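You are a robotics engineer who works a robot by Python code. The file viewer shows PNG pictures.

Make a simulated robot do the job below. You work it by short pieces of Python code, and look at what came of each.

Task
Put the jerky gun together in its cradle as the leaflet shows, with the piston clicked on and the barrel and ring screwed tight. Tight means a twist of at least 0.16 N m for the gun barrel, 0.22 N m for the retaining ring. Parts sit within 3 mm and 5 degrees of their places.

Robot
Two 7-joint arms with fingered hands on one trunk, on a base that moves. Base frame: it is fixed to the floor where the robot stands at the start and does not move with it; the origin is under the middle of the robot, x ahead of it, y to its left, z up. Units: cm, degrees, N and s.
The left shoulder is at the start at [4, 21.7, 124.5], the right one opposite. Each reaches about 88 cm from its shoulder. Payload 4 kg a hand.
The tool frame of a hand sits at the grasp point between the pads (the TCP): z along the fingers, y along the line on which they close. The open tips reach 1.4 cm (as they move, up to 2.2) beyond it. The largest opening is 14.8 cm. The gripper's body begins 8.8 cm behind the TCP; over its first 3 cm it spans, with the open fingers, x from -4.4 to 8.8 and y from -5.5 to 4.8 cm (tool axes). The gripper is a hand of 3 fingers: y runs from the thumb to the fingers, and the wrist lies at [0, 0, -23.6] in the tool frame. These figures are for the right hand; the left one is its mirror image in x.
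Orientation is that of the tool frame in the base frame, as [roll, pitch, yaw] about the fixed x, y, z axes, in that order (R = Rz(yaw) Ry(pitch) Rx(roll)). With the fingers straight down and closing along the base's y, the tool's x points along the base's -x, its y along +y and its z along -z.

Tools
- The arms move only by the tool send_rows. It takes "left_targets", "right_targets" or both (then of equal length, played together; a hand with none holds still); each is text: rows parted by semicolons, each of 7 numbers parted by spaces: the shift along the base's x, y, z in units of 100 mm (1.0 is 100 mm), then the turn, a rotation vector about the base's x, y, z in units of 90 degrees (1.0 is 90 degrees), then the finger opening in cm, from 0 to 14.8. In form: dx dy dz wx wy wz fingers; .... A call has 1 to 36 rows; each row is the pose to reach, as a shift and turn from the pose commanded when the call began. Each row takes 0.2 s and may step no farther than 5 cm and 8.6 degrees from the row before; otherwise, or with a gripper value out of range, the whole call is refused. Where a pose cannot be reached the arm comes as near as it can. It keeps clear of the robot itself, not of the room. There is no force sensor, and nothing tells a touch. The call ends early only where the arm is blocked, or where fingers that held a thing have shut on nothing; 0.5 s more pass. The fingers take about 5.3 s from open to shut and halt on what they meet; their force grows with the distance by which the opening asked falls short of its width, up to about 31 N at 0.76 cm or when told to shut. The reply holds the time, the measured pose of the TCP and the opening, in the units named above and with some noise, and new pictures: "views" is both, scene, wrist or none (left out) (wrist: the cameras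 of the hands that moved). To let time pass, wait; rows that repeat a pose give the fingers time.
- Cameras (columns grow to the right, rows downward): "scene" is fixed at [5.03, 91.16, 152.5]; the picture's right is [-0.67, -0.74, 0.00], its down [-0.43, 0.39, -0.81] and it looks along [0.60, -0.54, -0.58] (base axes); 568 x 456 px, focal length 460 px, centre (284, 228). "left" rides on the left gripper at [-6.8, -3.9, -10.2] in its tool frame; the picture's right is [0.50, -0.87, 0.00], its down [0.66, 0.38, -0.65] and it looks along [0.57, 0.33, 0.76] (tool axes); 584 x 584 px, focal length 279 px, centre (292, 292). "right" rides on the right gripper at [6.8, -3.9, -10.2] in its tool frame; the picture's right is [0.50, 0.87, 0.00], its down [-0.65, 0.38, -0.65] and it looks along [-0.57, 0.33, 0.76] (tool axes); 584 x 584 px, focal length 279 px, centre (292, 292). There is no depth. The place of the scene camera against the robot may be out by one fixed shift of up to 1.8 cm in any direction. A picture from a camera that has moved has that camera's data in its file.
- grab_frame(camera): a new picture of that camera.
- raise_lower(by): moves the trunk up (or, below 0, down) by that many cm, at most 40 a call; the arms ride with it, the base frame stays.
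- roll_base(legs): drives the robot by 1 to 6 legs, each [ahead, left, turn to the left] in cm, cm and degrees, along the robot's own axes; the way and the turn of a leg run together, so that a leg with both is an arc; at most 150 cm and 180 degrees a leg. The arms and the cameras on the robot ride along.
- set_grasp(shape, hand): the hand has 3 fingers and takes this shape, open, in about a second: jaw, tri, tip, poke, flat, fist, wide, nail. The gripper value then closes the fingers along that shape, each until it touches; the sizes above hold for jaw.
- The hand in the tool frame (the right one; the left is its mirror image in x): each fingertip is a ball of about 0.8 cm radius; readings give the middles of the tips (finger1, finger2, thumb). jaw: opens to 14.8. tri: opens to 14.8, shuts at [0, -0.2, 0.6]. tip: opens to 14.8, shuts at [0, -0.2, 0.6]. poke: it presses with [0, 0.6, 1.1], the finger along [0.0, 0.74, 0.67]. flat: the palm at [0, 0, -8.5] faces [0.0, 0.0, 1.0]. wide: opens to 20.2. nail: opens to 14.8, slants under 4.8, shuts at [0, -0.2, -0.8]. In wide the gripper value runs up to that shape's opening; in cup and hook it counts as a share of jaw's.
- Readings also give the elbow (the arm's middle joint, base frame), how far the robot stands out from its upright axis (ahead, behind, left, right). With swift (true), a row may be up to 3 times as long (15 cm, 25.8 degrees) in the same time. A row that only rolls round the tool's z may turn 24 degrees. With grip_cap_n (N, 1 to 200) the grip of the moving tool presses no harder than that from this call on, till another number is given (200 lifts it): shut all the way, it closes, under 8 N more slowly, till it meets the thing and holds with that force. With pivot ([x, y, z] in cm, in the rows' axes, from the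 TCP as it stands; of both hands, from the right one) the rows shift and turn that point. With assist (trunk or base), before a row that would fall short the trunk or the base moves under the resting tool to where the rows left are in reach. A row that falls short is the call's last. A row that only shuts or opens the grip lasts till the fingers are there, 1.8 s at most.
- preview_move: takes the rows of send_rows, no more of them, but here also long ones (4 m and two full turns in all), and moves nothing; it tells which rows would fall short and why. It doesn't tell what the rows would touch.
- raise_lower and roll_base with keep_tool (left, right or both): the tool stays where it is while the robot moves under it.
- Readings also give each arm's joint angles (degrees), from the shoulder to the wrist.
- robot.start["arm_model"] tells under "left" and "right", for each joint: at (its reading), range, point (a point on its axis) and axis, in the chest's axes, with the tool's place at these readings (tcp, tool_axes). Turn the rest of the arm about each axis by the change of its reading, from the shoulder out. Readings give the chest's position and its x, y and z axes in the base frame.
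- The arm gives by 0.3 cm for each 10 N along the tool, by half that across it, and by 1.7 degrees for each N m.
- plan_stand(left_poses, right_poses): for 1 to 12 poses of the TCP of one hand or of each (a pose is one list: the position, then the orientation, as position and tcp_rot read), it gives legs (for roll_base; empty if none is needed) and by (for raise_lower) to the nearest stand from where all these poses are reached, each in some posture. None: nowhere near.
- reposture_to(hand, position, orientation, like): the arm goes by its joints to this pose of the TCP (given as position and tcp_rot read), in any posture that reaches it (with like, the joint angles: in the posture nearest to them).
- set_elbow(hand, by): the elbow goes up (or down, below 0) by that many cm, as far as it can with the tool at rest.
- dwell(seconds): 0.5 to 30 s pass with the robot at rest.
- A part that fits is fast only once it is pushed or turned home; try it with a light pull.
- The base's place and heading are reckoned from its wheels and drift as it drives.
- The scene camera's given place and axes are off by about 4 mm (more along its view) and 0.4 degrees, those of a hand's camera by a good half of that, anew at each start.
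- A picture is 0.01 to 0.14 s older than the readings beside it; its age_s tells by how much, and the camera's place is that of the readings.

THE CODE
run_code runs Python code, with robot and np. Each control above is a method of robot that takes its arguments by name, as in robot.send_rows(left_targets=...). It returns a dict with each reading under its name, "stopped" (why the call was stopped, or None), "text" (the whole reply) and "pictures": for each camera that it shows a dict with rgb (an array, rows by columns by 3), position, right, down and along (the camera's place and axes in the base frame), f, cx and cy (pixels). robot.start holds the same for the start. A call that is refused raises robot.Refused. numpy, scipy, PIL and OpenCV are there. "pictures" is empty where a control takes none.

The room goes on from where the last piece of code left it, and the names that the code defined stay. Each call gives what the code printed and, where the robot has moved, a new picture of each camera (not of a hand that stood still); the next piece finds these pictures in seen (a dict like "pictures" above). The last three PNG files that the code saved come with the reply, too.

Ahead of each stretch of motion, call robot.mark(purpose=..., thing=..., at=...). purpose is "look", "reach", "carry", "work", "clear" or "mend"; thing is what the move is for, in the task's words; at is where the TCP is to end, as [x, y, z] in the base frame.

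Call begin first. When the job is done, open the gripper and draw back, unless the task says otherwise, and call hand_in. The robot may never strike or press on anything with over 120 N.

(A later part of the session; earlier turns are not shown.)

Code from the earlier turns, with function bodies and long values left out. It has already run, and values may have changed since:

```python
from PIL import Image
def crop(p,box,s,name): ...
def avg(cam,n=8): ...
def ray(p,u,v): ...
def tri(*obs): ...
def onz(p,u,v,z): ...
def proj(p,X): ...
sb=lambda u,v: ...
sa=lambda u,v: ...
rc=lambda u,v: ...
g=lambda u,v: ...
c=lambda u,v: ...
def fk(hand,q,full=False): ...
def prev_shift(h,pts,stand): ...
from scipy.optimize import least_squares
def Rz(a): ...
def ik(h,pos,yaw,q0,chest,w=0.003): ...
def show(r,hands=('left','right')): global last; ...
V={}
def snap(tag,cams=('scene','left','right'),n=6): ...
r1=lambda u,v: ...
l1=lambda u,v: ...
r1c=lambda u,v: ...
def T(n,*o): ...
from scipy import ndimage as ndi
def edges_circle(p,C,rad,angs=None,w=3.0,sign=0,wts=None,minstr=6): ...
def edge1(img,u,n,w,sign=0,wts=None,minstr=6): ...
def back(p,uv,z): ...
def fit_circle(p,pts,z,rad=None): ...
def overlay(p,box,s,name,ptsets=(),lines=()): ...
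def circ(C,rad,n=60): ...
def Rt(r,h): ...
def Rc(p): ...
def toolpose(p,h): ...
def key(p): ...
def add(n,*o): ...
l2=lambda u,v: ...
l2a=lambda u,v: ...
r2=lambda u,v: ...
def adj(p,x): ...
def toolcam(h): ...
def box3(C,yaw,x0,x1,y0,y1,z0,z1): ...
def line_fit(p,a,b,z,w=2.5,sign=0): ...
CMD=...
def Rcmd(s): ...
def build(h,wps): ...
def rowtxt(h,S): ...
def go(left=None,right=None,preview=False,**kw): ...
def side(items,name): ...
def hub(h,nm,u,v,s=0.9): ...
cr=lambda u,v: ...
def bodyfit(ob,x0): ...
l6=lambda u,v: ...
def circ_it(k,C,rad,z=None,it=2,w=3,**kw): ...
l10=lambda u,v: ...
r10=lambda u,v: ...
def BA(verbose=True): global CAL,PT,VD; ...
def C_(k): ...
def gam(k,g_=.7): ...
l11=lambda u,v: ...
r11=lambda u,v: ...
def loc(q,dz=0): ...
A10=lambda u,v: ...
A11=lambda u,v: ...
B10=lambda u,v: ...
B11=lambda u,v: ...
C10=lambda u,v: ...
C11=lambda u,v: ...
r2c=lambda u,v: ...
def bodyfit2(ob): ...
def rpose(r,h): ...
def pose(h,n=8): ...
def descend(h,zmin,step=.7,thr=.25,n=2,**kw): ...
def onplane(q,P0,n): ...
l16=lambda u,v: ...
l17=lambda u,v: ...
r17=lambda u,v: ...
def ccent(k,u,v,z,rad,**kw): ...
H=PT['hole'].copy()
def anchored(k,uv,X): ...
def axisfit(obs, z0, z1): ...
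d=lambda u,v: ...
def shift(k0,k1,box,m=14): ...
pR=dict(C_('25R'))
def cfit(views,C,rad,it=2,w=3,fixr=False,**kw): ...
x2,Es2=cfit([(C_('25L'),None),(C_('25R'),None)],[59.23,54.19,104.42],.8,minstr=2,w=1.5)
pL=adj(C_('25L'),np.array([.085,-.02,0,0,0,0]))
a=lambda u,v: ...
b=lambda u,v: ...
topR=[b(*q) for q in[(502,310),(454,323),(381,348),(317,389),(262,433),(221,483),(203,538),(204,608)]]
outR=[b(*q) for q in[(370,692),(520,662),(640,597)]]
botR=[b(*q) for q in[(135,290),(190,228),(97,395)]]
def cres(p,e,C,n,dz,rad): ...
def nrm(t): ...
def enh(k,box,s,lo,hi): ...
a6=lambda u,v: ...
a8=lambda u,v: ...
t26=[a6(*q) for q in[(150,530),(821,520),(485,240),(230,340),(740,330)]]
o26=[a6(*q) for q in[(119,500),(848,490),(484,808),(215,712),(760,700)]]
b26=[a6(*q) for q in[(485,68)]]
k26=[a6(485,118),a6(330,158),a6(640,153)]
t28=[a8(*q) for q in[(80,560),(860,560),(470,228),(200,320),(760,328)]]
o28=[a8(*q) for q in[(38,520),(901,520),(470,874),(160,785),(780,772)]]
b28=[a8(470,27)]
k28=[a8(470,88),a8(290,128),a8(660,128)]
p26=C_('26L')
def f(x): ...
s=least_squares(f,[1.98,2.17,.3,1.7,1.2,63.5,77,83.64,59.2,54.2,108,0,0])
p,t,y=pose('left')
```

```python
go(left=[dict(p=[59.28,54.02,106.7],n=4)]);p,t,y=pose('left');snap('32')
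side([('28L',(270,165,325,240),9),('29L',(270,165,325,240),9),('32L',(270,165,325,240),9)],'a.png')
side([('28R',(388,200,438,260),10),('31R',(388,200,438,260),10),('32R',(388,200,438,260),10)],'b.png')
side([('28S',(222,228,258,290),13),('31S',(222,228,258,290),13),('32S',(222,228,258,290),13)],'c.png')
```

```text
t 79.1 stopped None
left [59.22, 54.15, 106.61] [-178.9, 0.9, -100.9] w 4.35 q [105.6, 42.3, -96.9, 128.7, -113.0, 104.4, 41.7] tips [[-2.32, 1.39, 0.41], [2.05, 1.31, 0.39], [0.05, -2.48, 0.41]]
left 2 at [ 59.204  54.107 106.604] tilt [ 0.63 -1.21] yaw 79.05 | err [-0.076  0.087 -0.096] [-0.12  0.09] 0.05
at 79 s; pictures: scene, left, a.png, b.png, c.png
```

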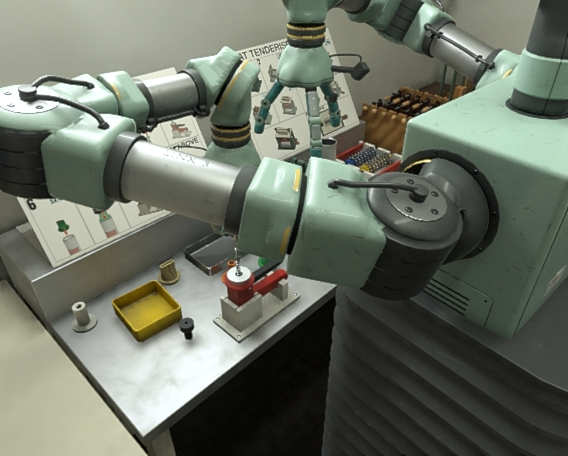

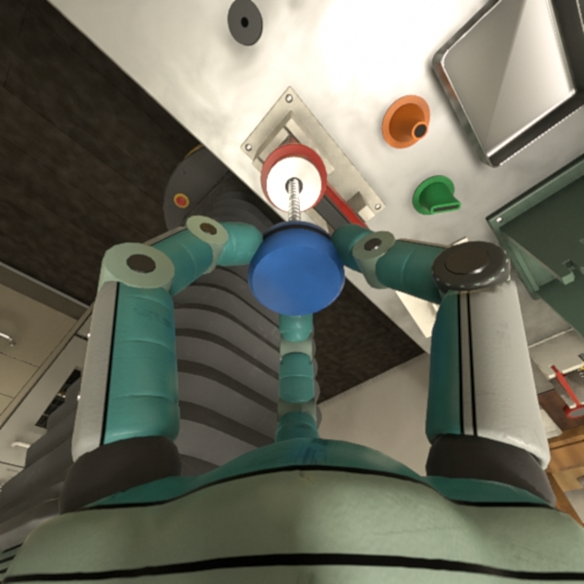

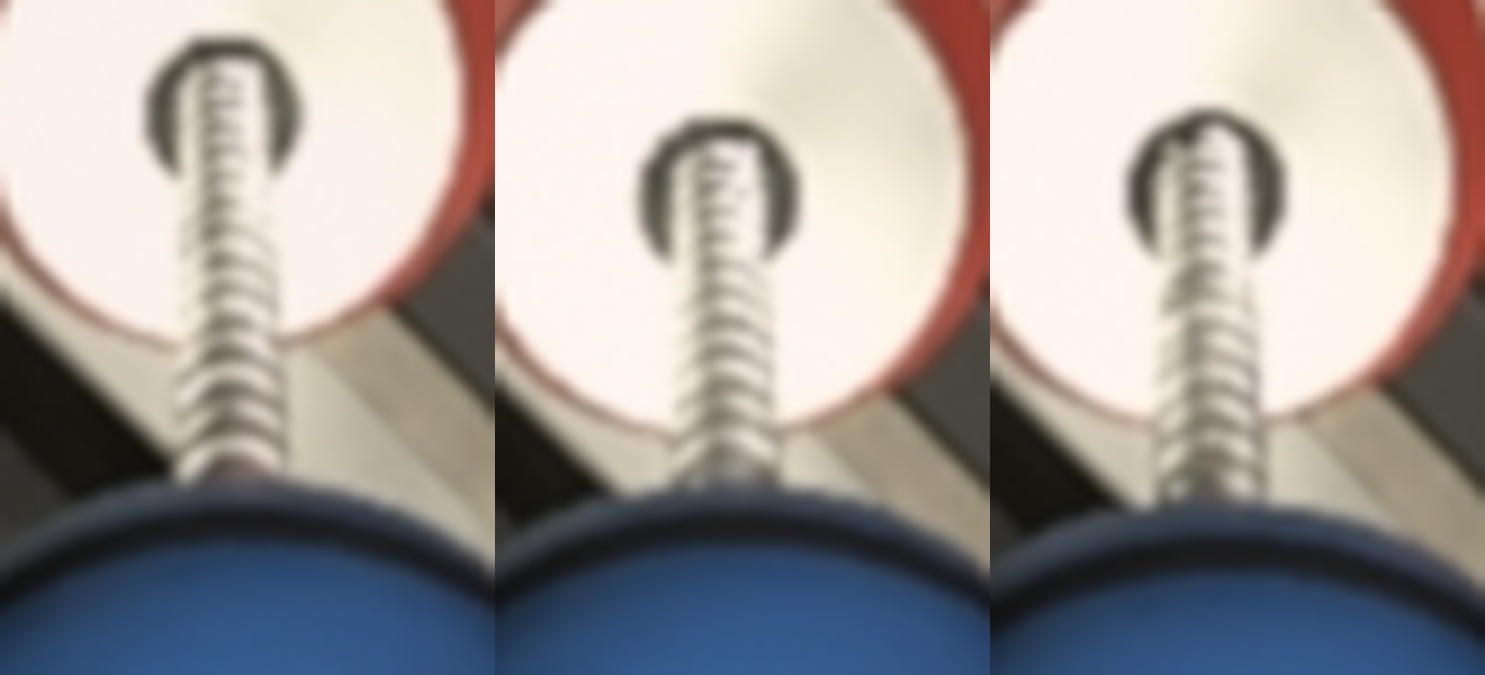

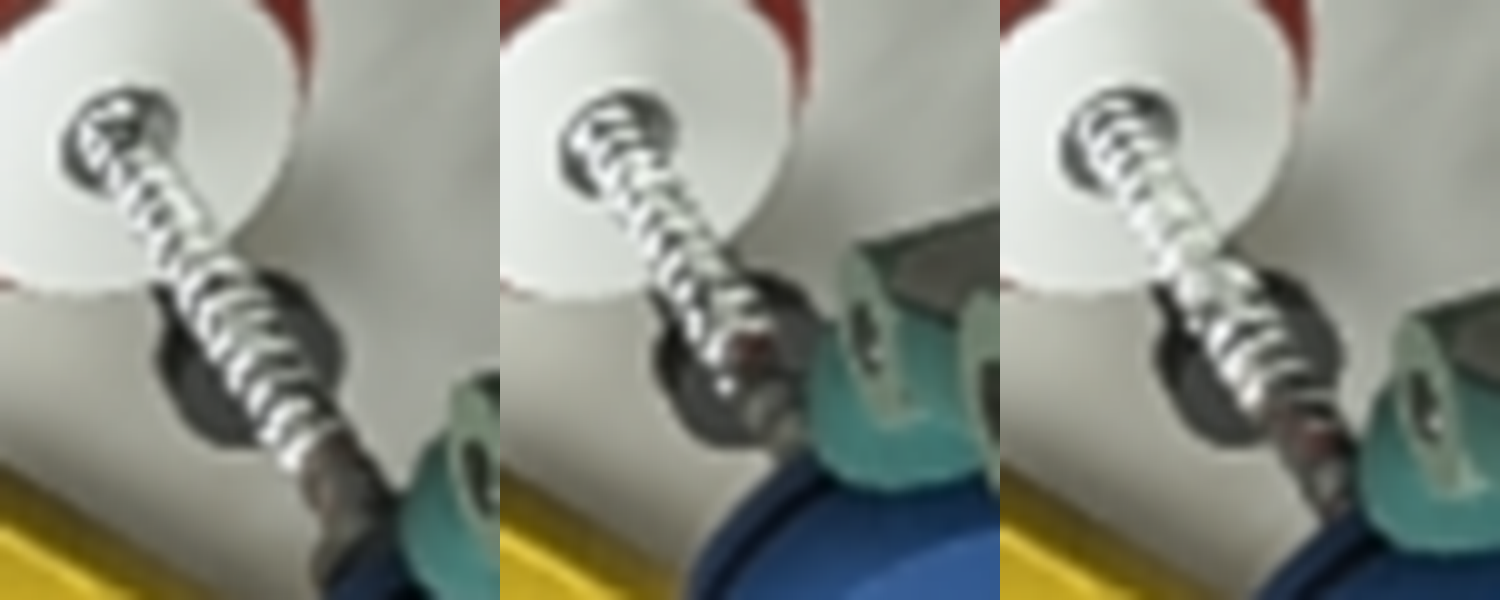

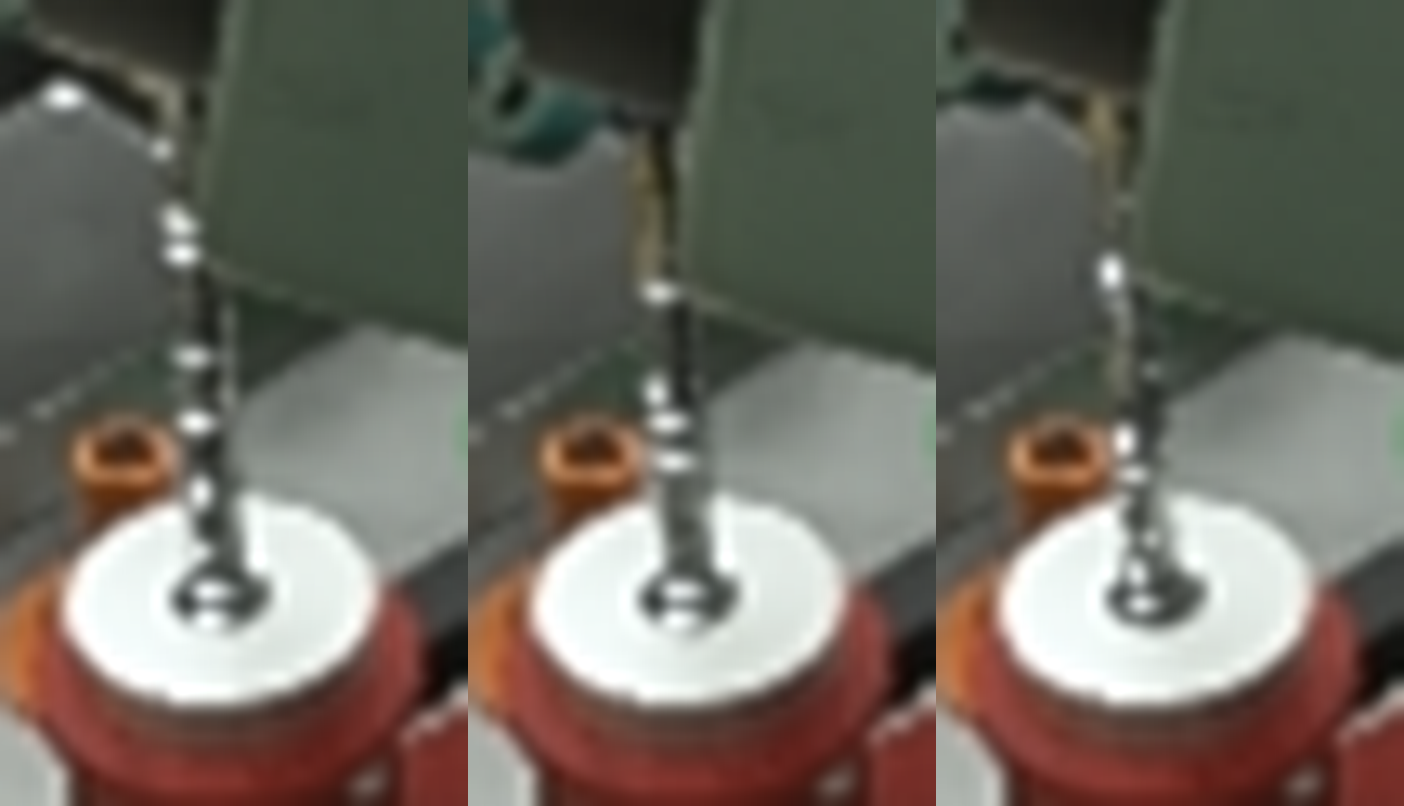

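```python
def ribs(k,z0=95,z1=100.6):
    p=C_(k)
    e,f=circ_it(k,[H[0],H[1],94.48],2.2,angs=np.arange(-70,170,5),w=3,sign=-1,wts=[0,.7,.7]) if k[-1]=='L' else circ_it(k,[H[0],H[1],94.48],2.2,angs=np.arange(150,350,5),w=2,sign=-1,wts=[0,.7,.7])
    cx=f[0][:2];d=p['position'][:2]-cx;a0=np.arctan2(d[1],d[0])
    zs=np.arange(z0,z1,.02);an=a0+np.radians(np.arange(-70,71,5))
    X=np.stack([cx[0]+.35*np.cos(an)[None]+0*zs[:,None],cx[1]+.35*np.sin(an)[None]+0*zs[:,None],zs[:,None]+0*an[None]],-1)
    uv=proj(p,X)-.5
    I=ndi.map_coordinates(V[k]['rgb'].mean(2),[uv[...,1],uv[...,0]],order=3)
    return zs,I
ks=['24L','25L','28L','29L','30L','31L','32L'];ims=[]
for k in ks:
    zs,I=ribs(k,94.2,102);ims.append(np.repeat(I[::-1],3,1));ims.append(np.zeros((len(zs),4)))
    m=(zs>95)&(zs<(100 if k!='24L' else 97.6));pr_=I[m][:,9:20].mean(1);pr_=pr_-ndi.gaussian_filter1d(pr_,15)
    Ps=np.arange(.35,.9,.005);A=[np.abs((pr_*np.exp(-2j*np.pi*zs[m]/q)).sum()) for q in Ps];print(k,'pitch',Ps[np.argmax(A)].round(3),'minima',[round(zs[m][i],2) for i in range(1,len(pr_)-1) if pr_[i]<pr_[i-1] and pr_[i]<pr_[i+1] and pr_[i]<-4])
Image.fromarray(np.clip(np.hstack(ims),0,255).astype(np.uint8)).resize((1274,780)).save('a.png')
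side([('30L',(275,165,315,235),12),('31L',(275,165,315,235),12),('32L',(275,165,315,235),12)],'b.png')
```

```text
24L pitch 0.685 minima [np.float64(95.2), np.float64(95.78), np.float64(96.42), np.float64(97.22)]
25L pitch 0.6 minima [np.float64(95.18), np.float64(95.84), np.float64(96.34), np.float64(96.98), np.float64(97.56), np.float64(98.16), np.float64(98.84), np.float64(99.34), np.float64(99.98)]
28L pitch 0.605 minima [np.float64(95.18), np.float64(95.8), np.float64(96.34), np.float64(96.98), np.float64(97.58), np.float64(98.18), np.float64(98.84), np.float64(99.4)]
29L pitch 0.6 minima [np.float64(95.14), np.float64(95.76), np.float64(96.36), np.float64(96.96), np.float64(97.56), np.float64(98.18), np.float64(98.76), np.float64(99.38), np.float64(99.94)]
30L pitch 0.605 minima [np.float64(95.18), np.float64(95.76), np.float64(96.4), np.float64(96.96), np.float64(97.6), np.float64(98.18), np.float64(98.8), np.float64(99.4)]
31L pitch 0.605 minima [np.float64(95.2), np.float64(95.8), np.float64(96.44), np.float64(97.02), np.float64(97.68), np.float64(98.2), np.float64(98.86), np.float64(99.44)]
32L pitch 0.605 minima [np.float64(95.38), np.float64(95.92), np.float64(96.54), np.float64(97.22), np.float64(97.74), np.float64(98.4), np.float64(98.98), np.float64(99.6)]
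at 79 s; pictures: a.png, b.png
```

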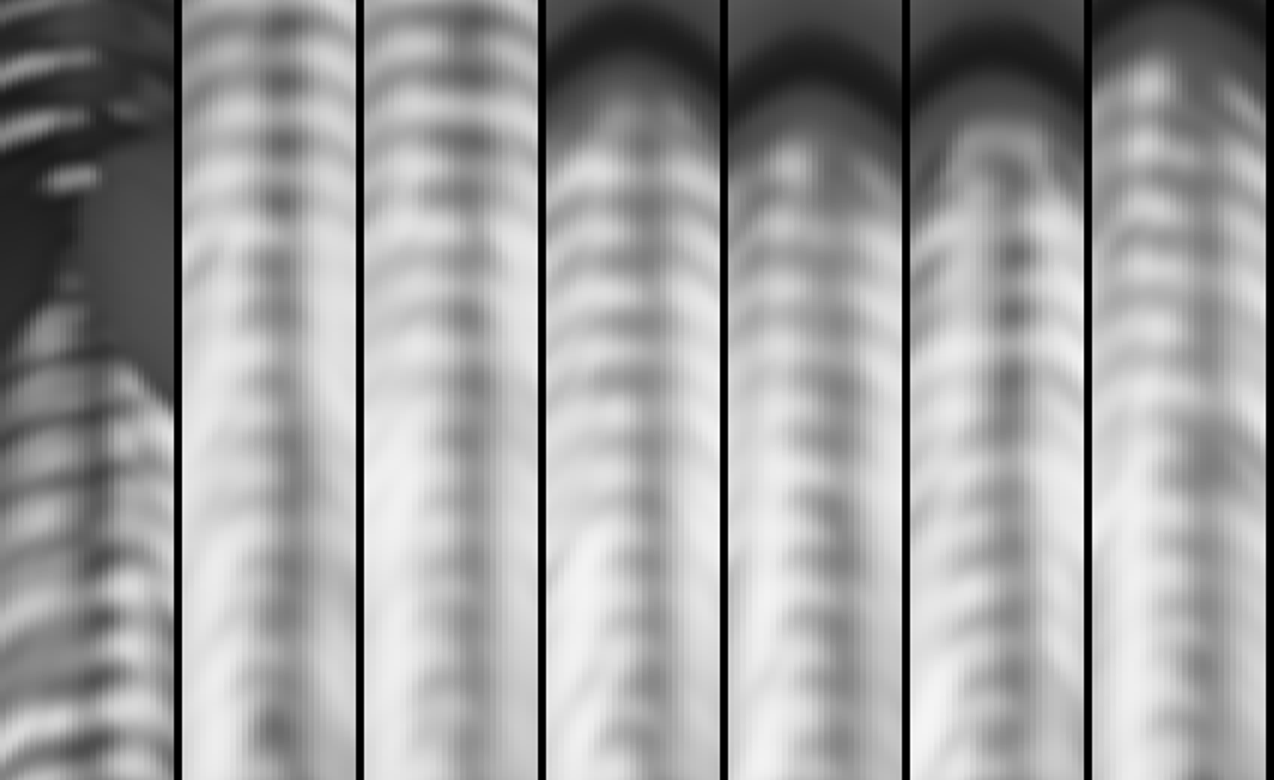

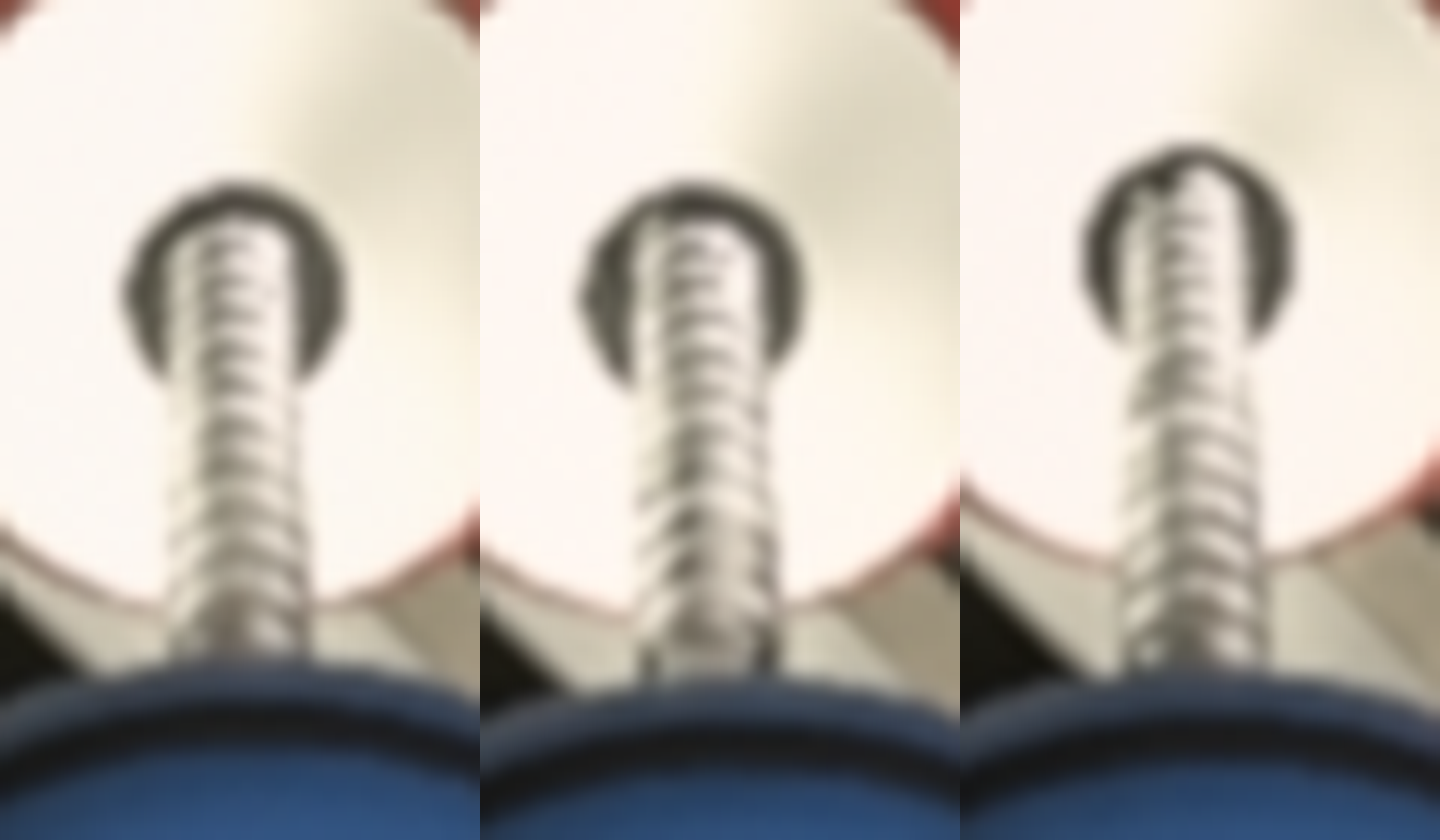

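```python
go(left=[dict(p=[59.28,54.05,104.8],n=5)]);pose('left');snap('33',('left','right'))
robot.mark(purpose='clear',thing='piston',at=[59.25,54.05,109.5])
go(left=[dict(z=105.75,n=2),dict(w=5.6,n=5),dict(z=109.5,w=6.4,tilt=[0,0],n=3)]);pose('left');snap('34')
side([('31R',(370,180,480,320),4.5),('33R',(370,180,480,320),4.5),('34R',(370,180,480,320),4.5)],'b.png')
crop(V['34L'],(230,120,370,300),6,'a.png')
```

```text
t 80.6 stopped None
left [59.27, 54.0, 105.63] [-178.7, 1.0, -101.0] w 4.24 q [104.1, 42.2, -97.5, 129.0, -114.7, 103.5, 42.6] tips [[-2.23, 1.42, 0.42], [2.25, 1.15, 0.31], [0.05, -2.48, 0.41]]
left 2 at [ 59.24   54.046 105.594] tilt [ 0.69 -1.46] yaw 78.97 | err [-0.04  -0.004  0.794] [-0.06 -0.16] -0.03
t 83.8 stopped None
left [59.23, 54.17, 109.54] [180.0, -0.1, -101.0] w 6.36 q [108.5, 42.7, -94.8, 126.5, -108.7, 107.0, 38.2] tips [[-3.48, 2.0, 0.58], [3.42, 1.98, 0.6], [0.02, -4.04, 0.6]]
left 2 at [ 59.197  54.179 109.523] tilt [-0.11  0.08] yaw 79.01 | err [-0.083  0.129  0.023] [-0.11  0.08] 0.01
at 84 s; pictures: scene, left, b.png, a.png
```

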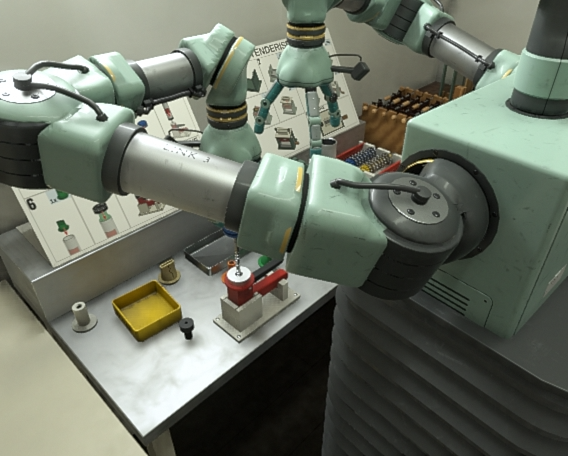

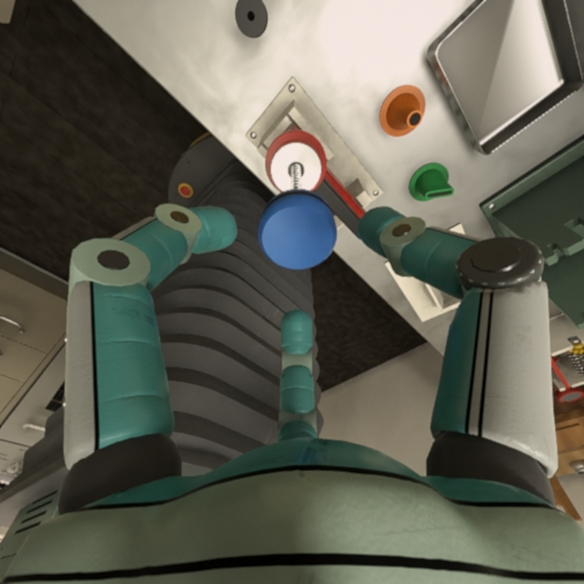

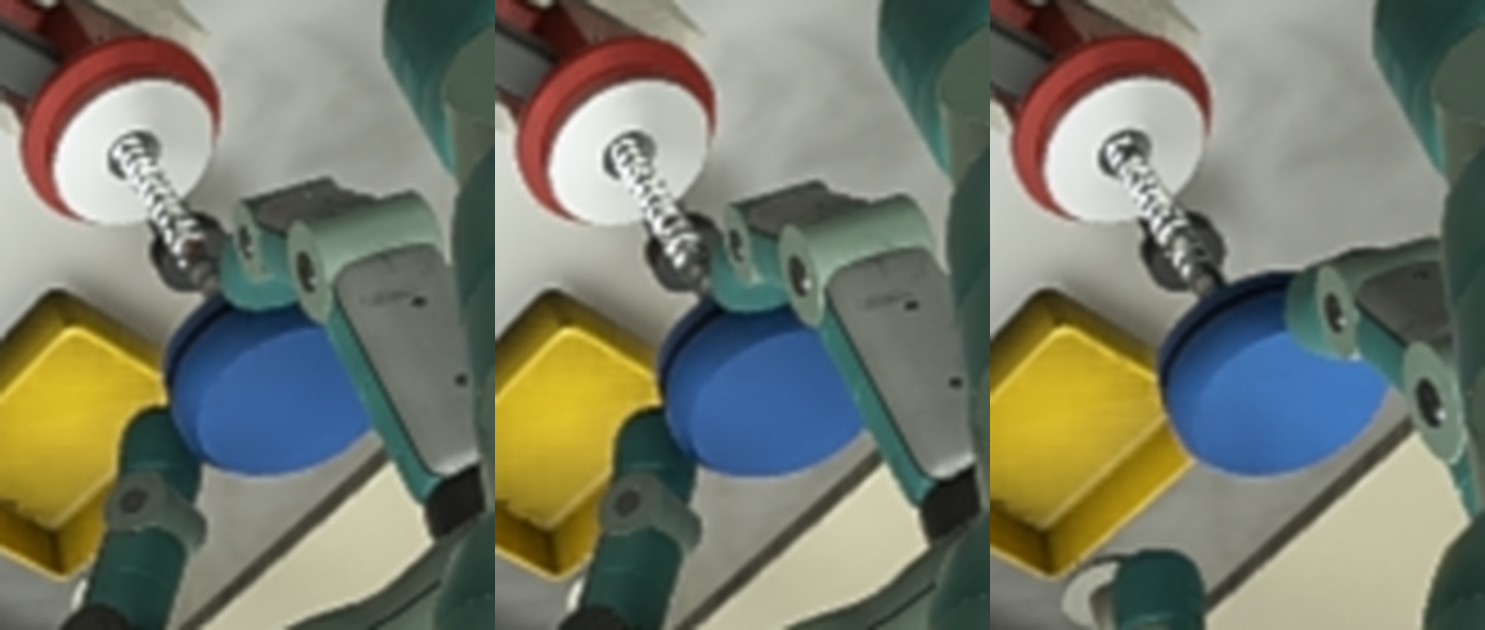

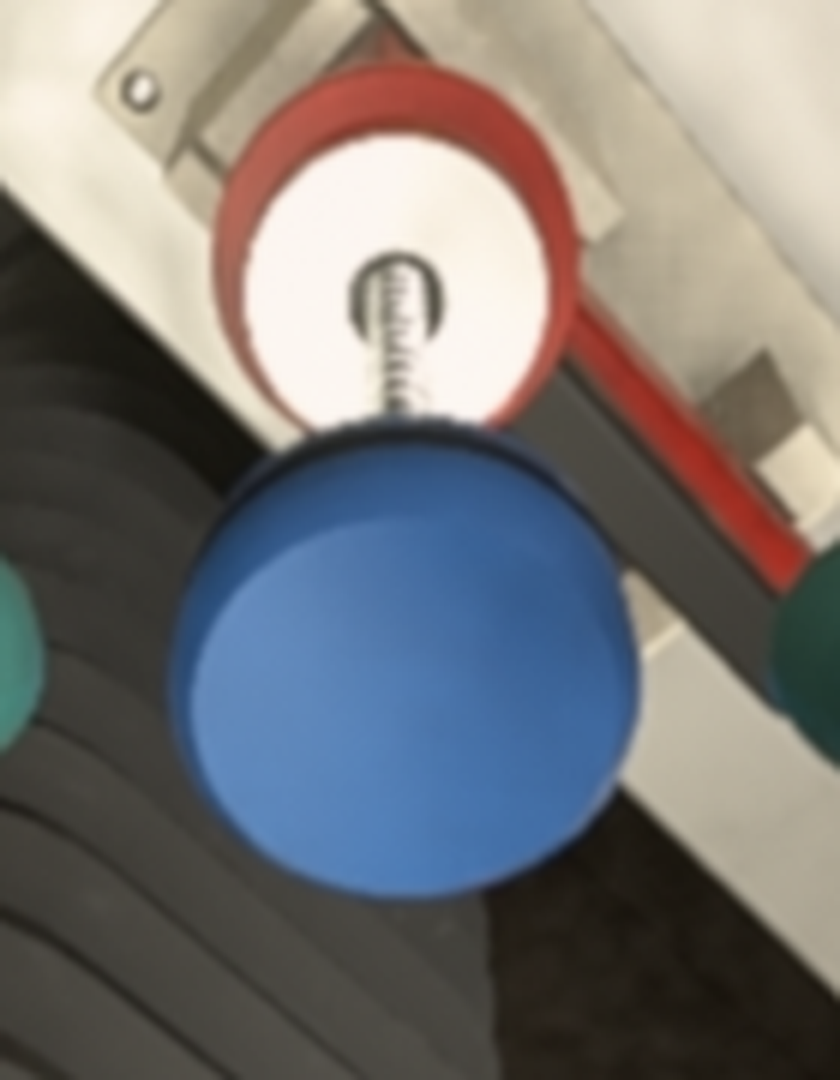

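```python
print(last['right_joint angles'],last['chest position']);pose('right')
chest=np.array(last['chest position']);q=np.array(last['right_joint angles'])
for pp,yw in [([70,22,115],60),([82.4,5.45,104],120),([82.4,5.45,95.7],120),([80,8,114],150),([70,28,122],230),([59.2,54.1,121],300),([59.2,54.1,107],300),([59.2,54.1,107],150),([59.2,54.1,107],0)]:
    for j in range(1):
        q,e=ik('right',np.array(pp),yw,q,chest);print(pp,yw,q.round(0),round(e,2),(fk('right',q,True)[2][3]+chest).round(0))
sb2=lambda u,v:(C_('0S'),280+u/7,120+v/7);rc2=lambda u,v:(C_('0R'),170+u/4,230+v/4)
print('pin',tri(sb2(211,272),rc2(287,590)),'wall top',tri(sb2(325,368),rc2(327,500)),'leaflet corner',tri((C_('0S'),265,169),rc2(380,653)),tri((C_('0S'),218,57),(C_('0R'),240,520)))
e,f=circ_it('0R',[82.42,5.49,97.66],2.4,w=2);print(f)
side([('1R',(0,110,90,230),7),('0S',(305,130,350,205),11)],'a.png')
side([('21L',(380,20,584,280),4)],'b.png')
```

```text
[103.1, 10.6, -72.5, 105.6, -120.8, 133.0, 140.4] [21.4, 37.33, 124.34]
right 2 at [ 59.241  38.324 117.996] tilt [-0.15  0.1 ] yaw -0.17 | err [ 0.021 -0.026 -0.044] [-0.15  0.1 ] 0.03
[70, 22, 115] 60 [ 107.   33.  -89.   97. -116.  121.   54.] 0.0 [ 56.  -2. 134.]
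[82.4, 5.45, 104] 120 [  98.   36. -102.   62. -114.  106.  -38.] 0.01 [ 56.  -4. 128.]
[82.4, 5.45, 95.7] 120 [  89.   36. -100.   61. -115.   97.  -34.] 0.0 [ 56.  -4. 124.]
[80, 8, 114] 150 [ 111.   35. -106.   67. -111.  114.  -68.] 0.0 [ 55.  -3. 135.]
[70, 28, 122] 230 [ 121.   22.  -99.   86. -101.  116. -116.] 0.0 [ 55.   5. 142.]
[59.2, 54.1, 121] 300 [ 121.  -13.  -90.   73.  -96.  112. -160.] 0.0 [ 55.  27. 142.]
[59.2, 54.1, 107] 300 [ 105.  -13.  -96.   84. -105.   99. -145.] 0.0 [ 59.  26. 133.]
[59.2, 54.1, 107] 150 [  88.  -14.  -76.   84. -142.  132.  -11.] 0.0 [ 60.  27. 124.]
[59.2, 54.1, 107] 0 [  81.  -16.  -68.   84. -164.  150.  124.] 0.0 [ 59.  28. 120.]
pin (array([80.62, 13.84, 96.1 ]), [0.06, 0.06]) wall top (array([75.15, 13.34, 94.14]), [0.07, 0.07]) leaflet corner (array([88.31, 22.77, 93.29]), [0.09, 0.09]) (array([102.27,  25.2 , 117.08]), [2.19, 2.19])
(array([82.732,  5.53 ,  2.135]), 0.048, 60)
at 84 s; pictures: a.png, b.png
```

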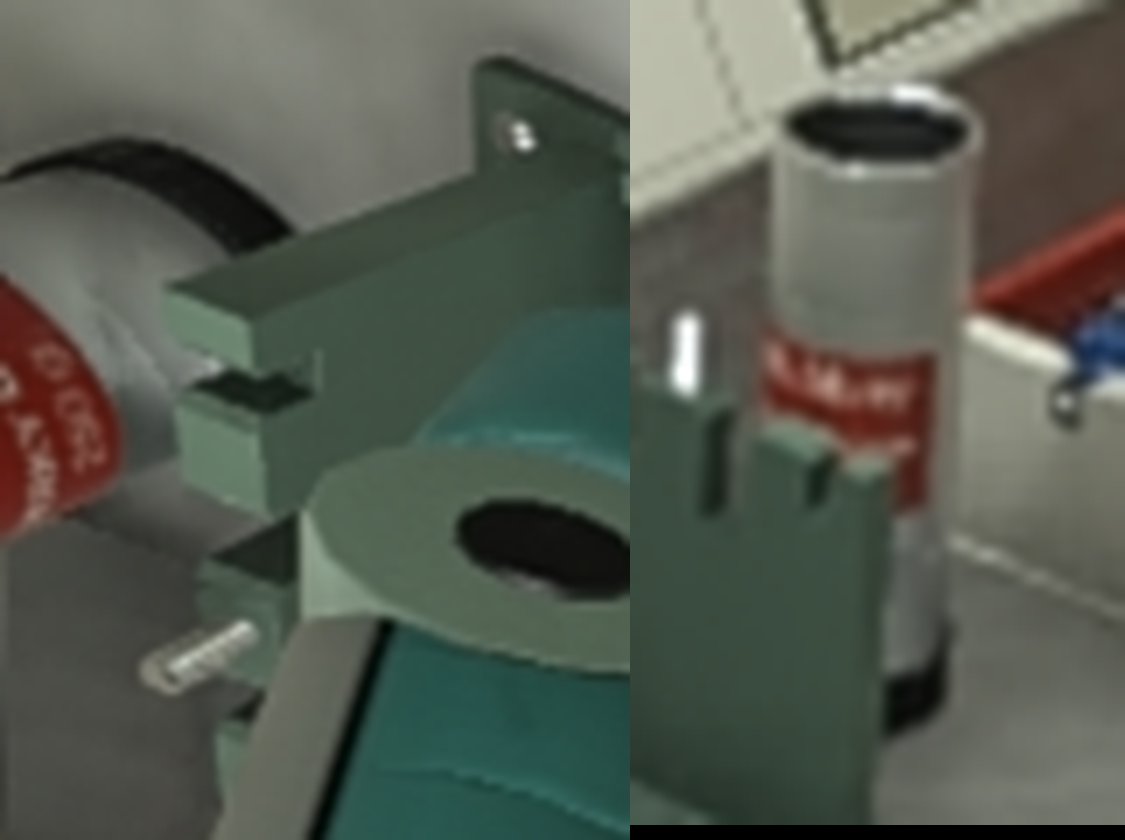

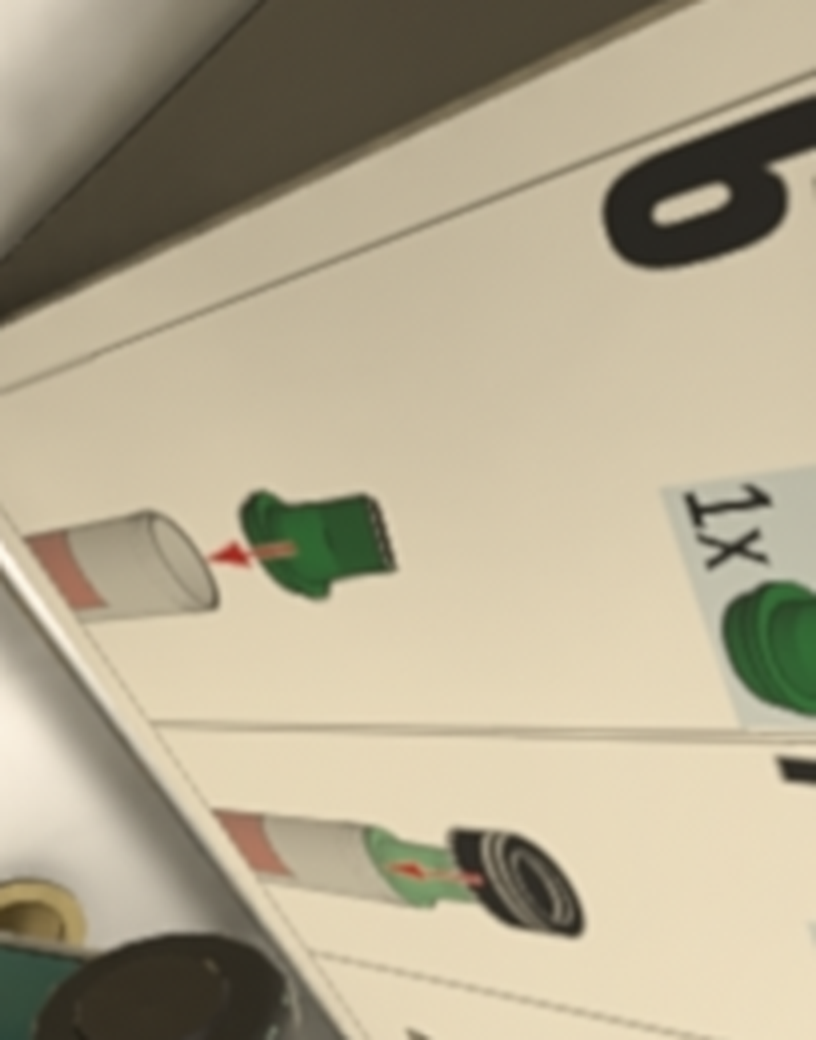

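```python
robot.mark(purpose='reach',thing='gun barrel',at=[82.45,5.45,95.7])
CMD['right']['tilt']=np.array([-.1,.1])
wr=[dict(p=[63,32.5,117],yaw=24,w=13.4,n=3),dict(p=[79.5,9,108],yaw=104,w=8.4,tilt=[0,0],n=11),dict(p=[82.1,5.9,104],yaw=117,w=7.3,n=3),dict(p=[82.45,5.45,101.5],yaw=120,w=6.8,n=2)]
wl=[dict(p=[59.8,56,111.5],n=2),dict(p=[65.5,73.5,114],n=8),dict(p=[66,75,114],n=2)]
go(left=wl,right=wr,preview=True)
go(left=wl,right=wr);pose('right');pose('left');snap('35')
crop(V['35R'],(200,110,390,300),5,'a.png');crop(V['35L'],(300,230,460,460),4,'b.png')
```

```text
19 rows every row is in reach
left fingertips at the last pose, as now bent (base frame): [[64.6, 78.9, 113.5], [63.3, 72.1, 113.4], [69.9, 74.3, 113.5]]
right fingertips at the last pose, as now bent (base frame): [[82.3, -2.9, 101.0], [75.2, 9.4, 101.0], [89.4, 9.4, 101.0]]
t 88.9 stopped None
left [65.88, 75.05, 114.03] [180.0, -0.1, -101.0] w 6.36 q [122.2, 62.6, -109.6, 102.6, -113.9, 118.0, -12.3] tips [[-3.48, 2.0, 0.58], [3.42, 1.98, 0.6], [0.02, -4.04, 0.6]]
right [82.17, 5.38, 101.52] [179.6, 0.0, -60.0] w 6.82 q [97.8, 36.7, -105.3, 64.1, -110.8, 100.4, -35.2] tips [[3.59, 2.02, 0.49], [-3.66, 2.11, 0.53], [0.02, -4.13, 0.57]]
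right 2 at [ 82.268   5.381 101.516] tilt [-0.19  0.36] yaw 119.99 | err [-0.182 -0.069  0.016] [-0.19  0.36] -0.01
left 2 at [ 65.867  75.103 113.967] tilt [-0.04  0.1 ] yaw 78.99 | err [-0.133  0.103 -0.033] [-0.04  0.1 ] -0.01
at 89 s; pictures: scene, right, left, a.png, b.png
```

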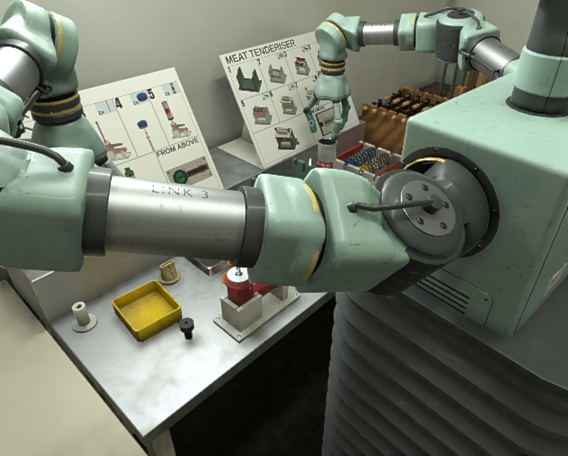

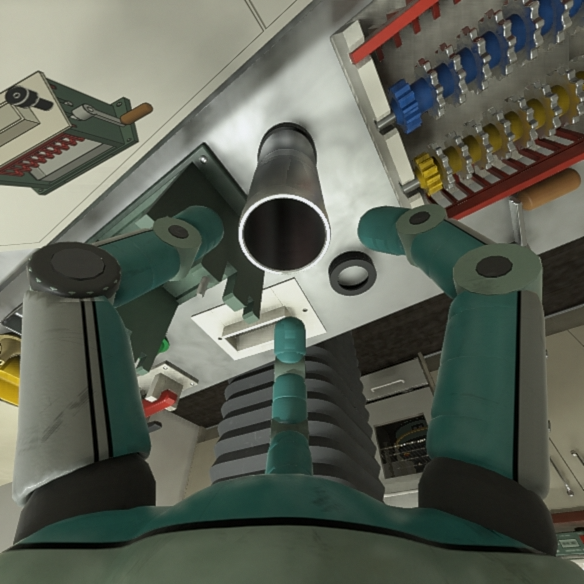

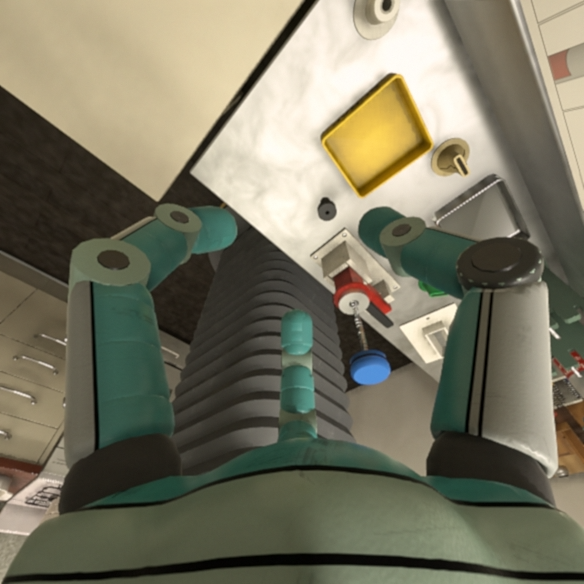

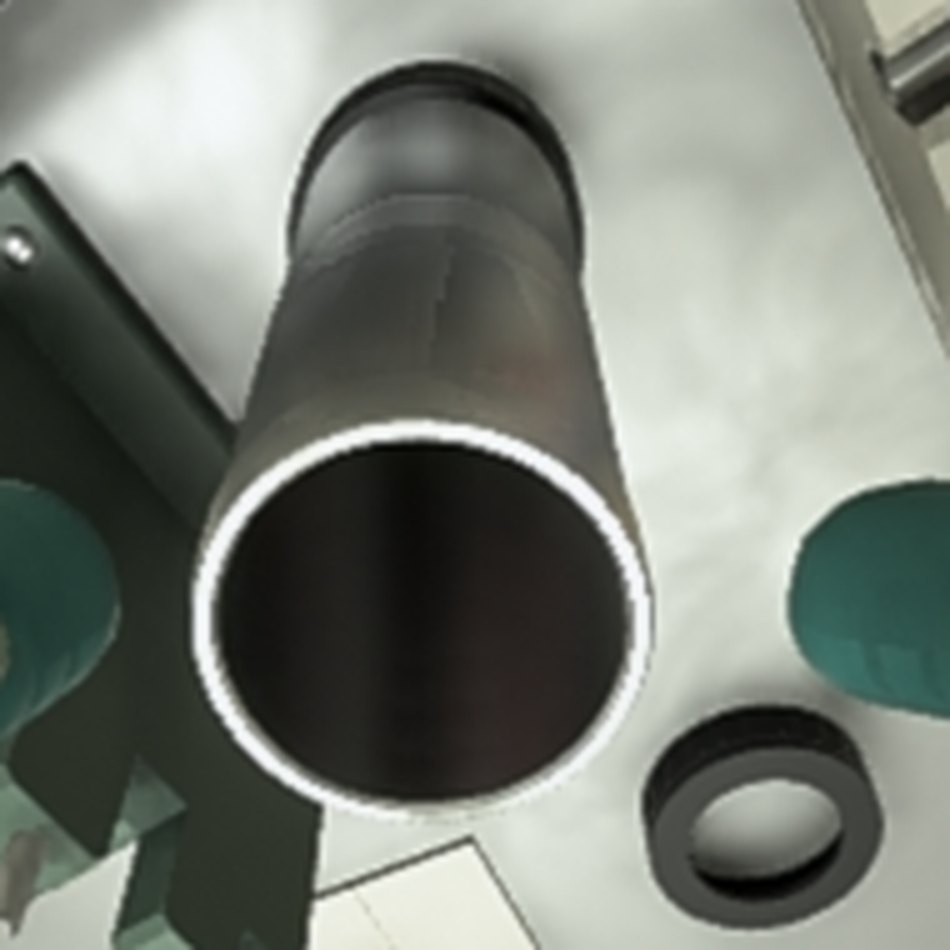

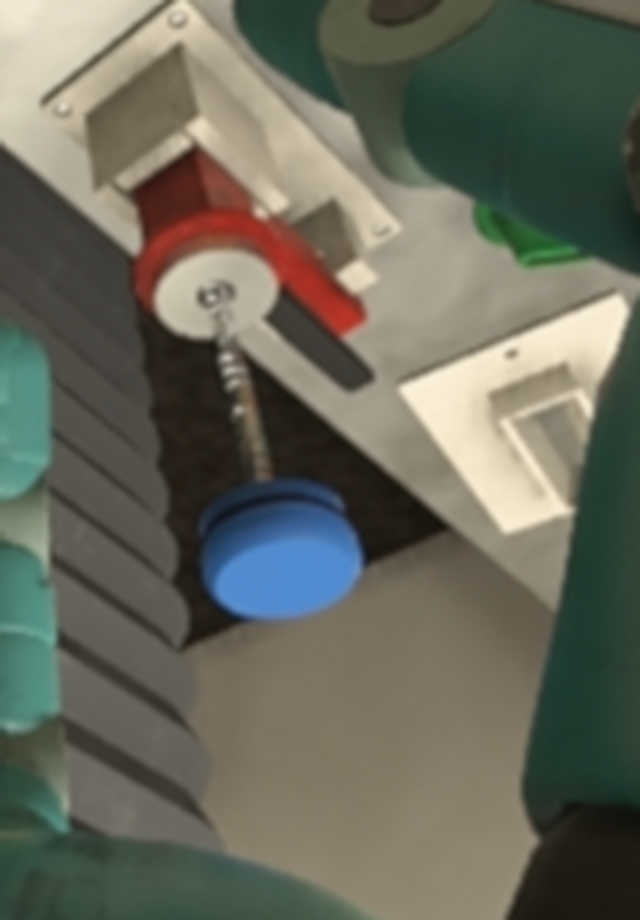

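```python
r35=lambda u,v:('35R',200+u/5,110+v/5);l35=lambda u,v:('35L',300+u/4,230+v/4)
add('barrel',ccent(*r35(422,640),97.66,2.25,sign=1,w=4));add('ring',ccent(*r35(766,838),83.67,2.9,w=2,angs=np.arange(60,260,5)))
add('lid1',('35R',326.5,332.5));add('lid2',r35(472,838))
add('screwD',l35(178,20));add('screwA',l35(64,109));add('screwC',l35(380,229));add('hole',l35(216,293));add('knob',('35L',326.3,212.2));add('rodst',('35L',387,7))
BA()
p=C_('35R');e,f=circ_it('35R',PT['barrel'],2.25,sign=1,w=3);print('inner',f);e2,f2=circ_it('35R',PT['barrel'],2.47,sign=-1,w=2);print('outer',f2)
e3,f3=circ_it('35R',[*PT['barrel'][:2],81.9],2.65,sign=1,w=3,angs=np.arange(-85,25,4));print('collar',f3)
tp=toolpose(adj(V['35R'],VD['35R']),'right');print(tp[0],tp[1][:,2])
```

```text
35R (array([82.444,  5.736,  2.336]), 0.02, 60)
35R (array([66.287,  5.561,  2.95 ]), 0.017, 40)
cost 70.54644847691458 409 207 {'L': array([-0.28,  0.11, -0.27,  0.01, -0.04,  0.2 ]), 'R': array([ 0.13, -0.11,  0.07, -0.04, -0.09, -0.5 ]), 'S': array([-1.21,  0.43,  1.26, -0.09,  0.57,  0.07])} sd [0.03 0.1  0.11 0.1  0.09 0.07 0.02 0.1  0.11 0.1  0.08 0.08] base [-0.21 -0.47  0.23]
barrel [82.41  5.68 97.72] [0.07 0.06 0.17]
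green [69.05 38.65 86.36] [0.06 0.06 0.16]
gscrew [75.13 11.85 82.94] [0.12 0.1  0.22]
hole [59.17 54.12 94.47] [0.04 0.04 0.15]
knob [62.92 64.37 85.78] [0.04 0.04 0.15]
lid1 [56.84 13.41 82.28] [0.09 0.08 0.18]
lid2 [68.85 12.5  82.07] [0.09 0.08 0.18]
orange [70.06 48.21 86.99] [0.05 0.04 0.15]
pis0 [63.55 77.02 83.21] [0.05 0.05 0.19]
ring [66.2   5.49 83.7 ] [0.1  0.07 0.18]
rodcol [ 79.61  77.87 103.84] [0.05 0.05 0.16]
rodst [79.7  77.85 86.86] [0.06 0.06 0.18]
rodtip [ 79.59  77.85 104.68] [0.05 0.05 0.17]
screwA [55.7  57.61 82.8 ] [0.04 0.04 0.15]
screwB [56.74 41.62 82.79] [0.05 0.05 0.17]
screwC [63.12 42.02 82.82] [0.05 0.05 0.16]
screwD [62.09 58.02 82.8 ] [0.04 0.04 0.16]
spig0 [56.24 76.44 90.61] [0.05 0.05 0.17]
spig10 [59.11 54.06 97.99] [0.04 0.04 0.15]
spig11 [59.03 54.21 97.32] [0.04 0.04 0.15]
spig6 [56.93 77.32 90.63] [0.07 0.06 0.17]
wFL [61.63 57.18 88.62] [0.04 0.04 0.16]
wFR [61.98 51.24 88.43] [0.04 0.04 0.16]
wNL [56.29 56.86 88.56] [0.04 0.04 0.15]
wNLb [56.27 56.76 82.92] [0.05 0.05 0.16]
wNR [56.67 50.9  88.46] [0.05 0.06 0.17]
big [('gscrew', '0R', array([ 0.4, -0.9])), ('knob', '35L', array([1. , 0.6]))]
inner (array([82.407,  5.683,  2.325]), 0.02, 60)
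outer (array([82.359,  5.705,  2.556]), 0.009, 55)
collar (array([82.502,  5.62 ,  2.787]), 0.006, 28)
[ 82.32729133   5.34222668 101.52378535] [-0.00746261 -0.00361356 -0.99996563]
at 89 s; pictures: none, as the robot has not moved
```

```python
go(right=[dict(p=[82.57,5.75,99.8],tilt=[.2,-.38],n=2),dict(z=95.7,w=6.0,n=5)],grip_cap_n=14);p,t,y=pose('right');snap('36',('right',))
e,f=circ_it('36R',PT['barrel'],2.32,sign=1,w=6);rel=f[0][:2]-toolpose(V['36R'],'right')[0][:2];print(f,rel)
if np.linalg.norm(rel)<.2 and np.ptp(np.linalg.norm(np.array(last['right_fingertips'])[:,:2],axis=1))<.3:
    go(right=[dict(w=4.2,n=6),dict(n=1)]);pose('right')
snap('37')
side([('36R',(190,110,390,380),3.5),('37R',(190,110,390,380),3.5)],'a.png')
```

```text
t 90.8 stopped None
right [82.5, 5.63, 95.68] [179.9, 0.2, -59.9] w 5.82 q [91.3, 36.1, -103.9, 62.8, -111.0, 94.0, -32.5] tips [[3.23, 1.88, 0.65], [-3.29, 1.91, 0.65], [-0.04, -3.84, 0.6]]
right 2 at [82.526  5.649 95.762] tilt [0.21 0.19] yaw 120.08 | err [-0.044 -0.101  0.062] [0.01 0.57] 0.08
(array([82.247,  5.771,  2.349]), 0.014, 52) [-0.30407818  0.10378168]
at 91 s; pictures: scene, right, a.png
```

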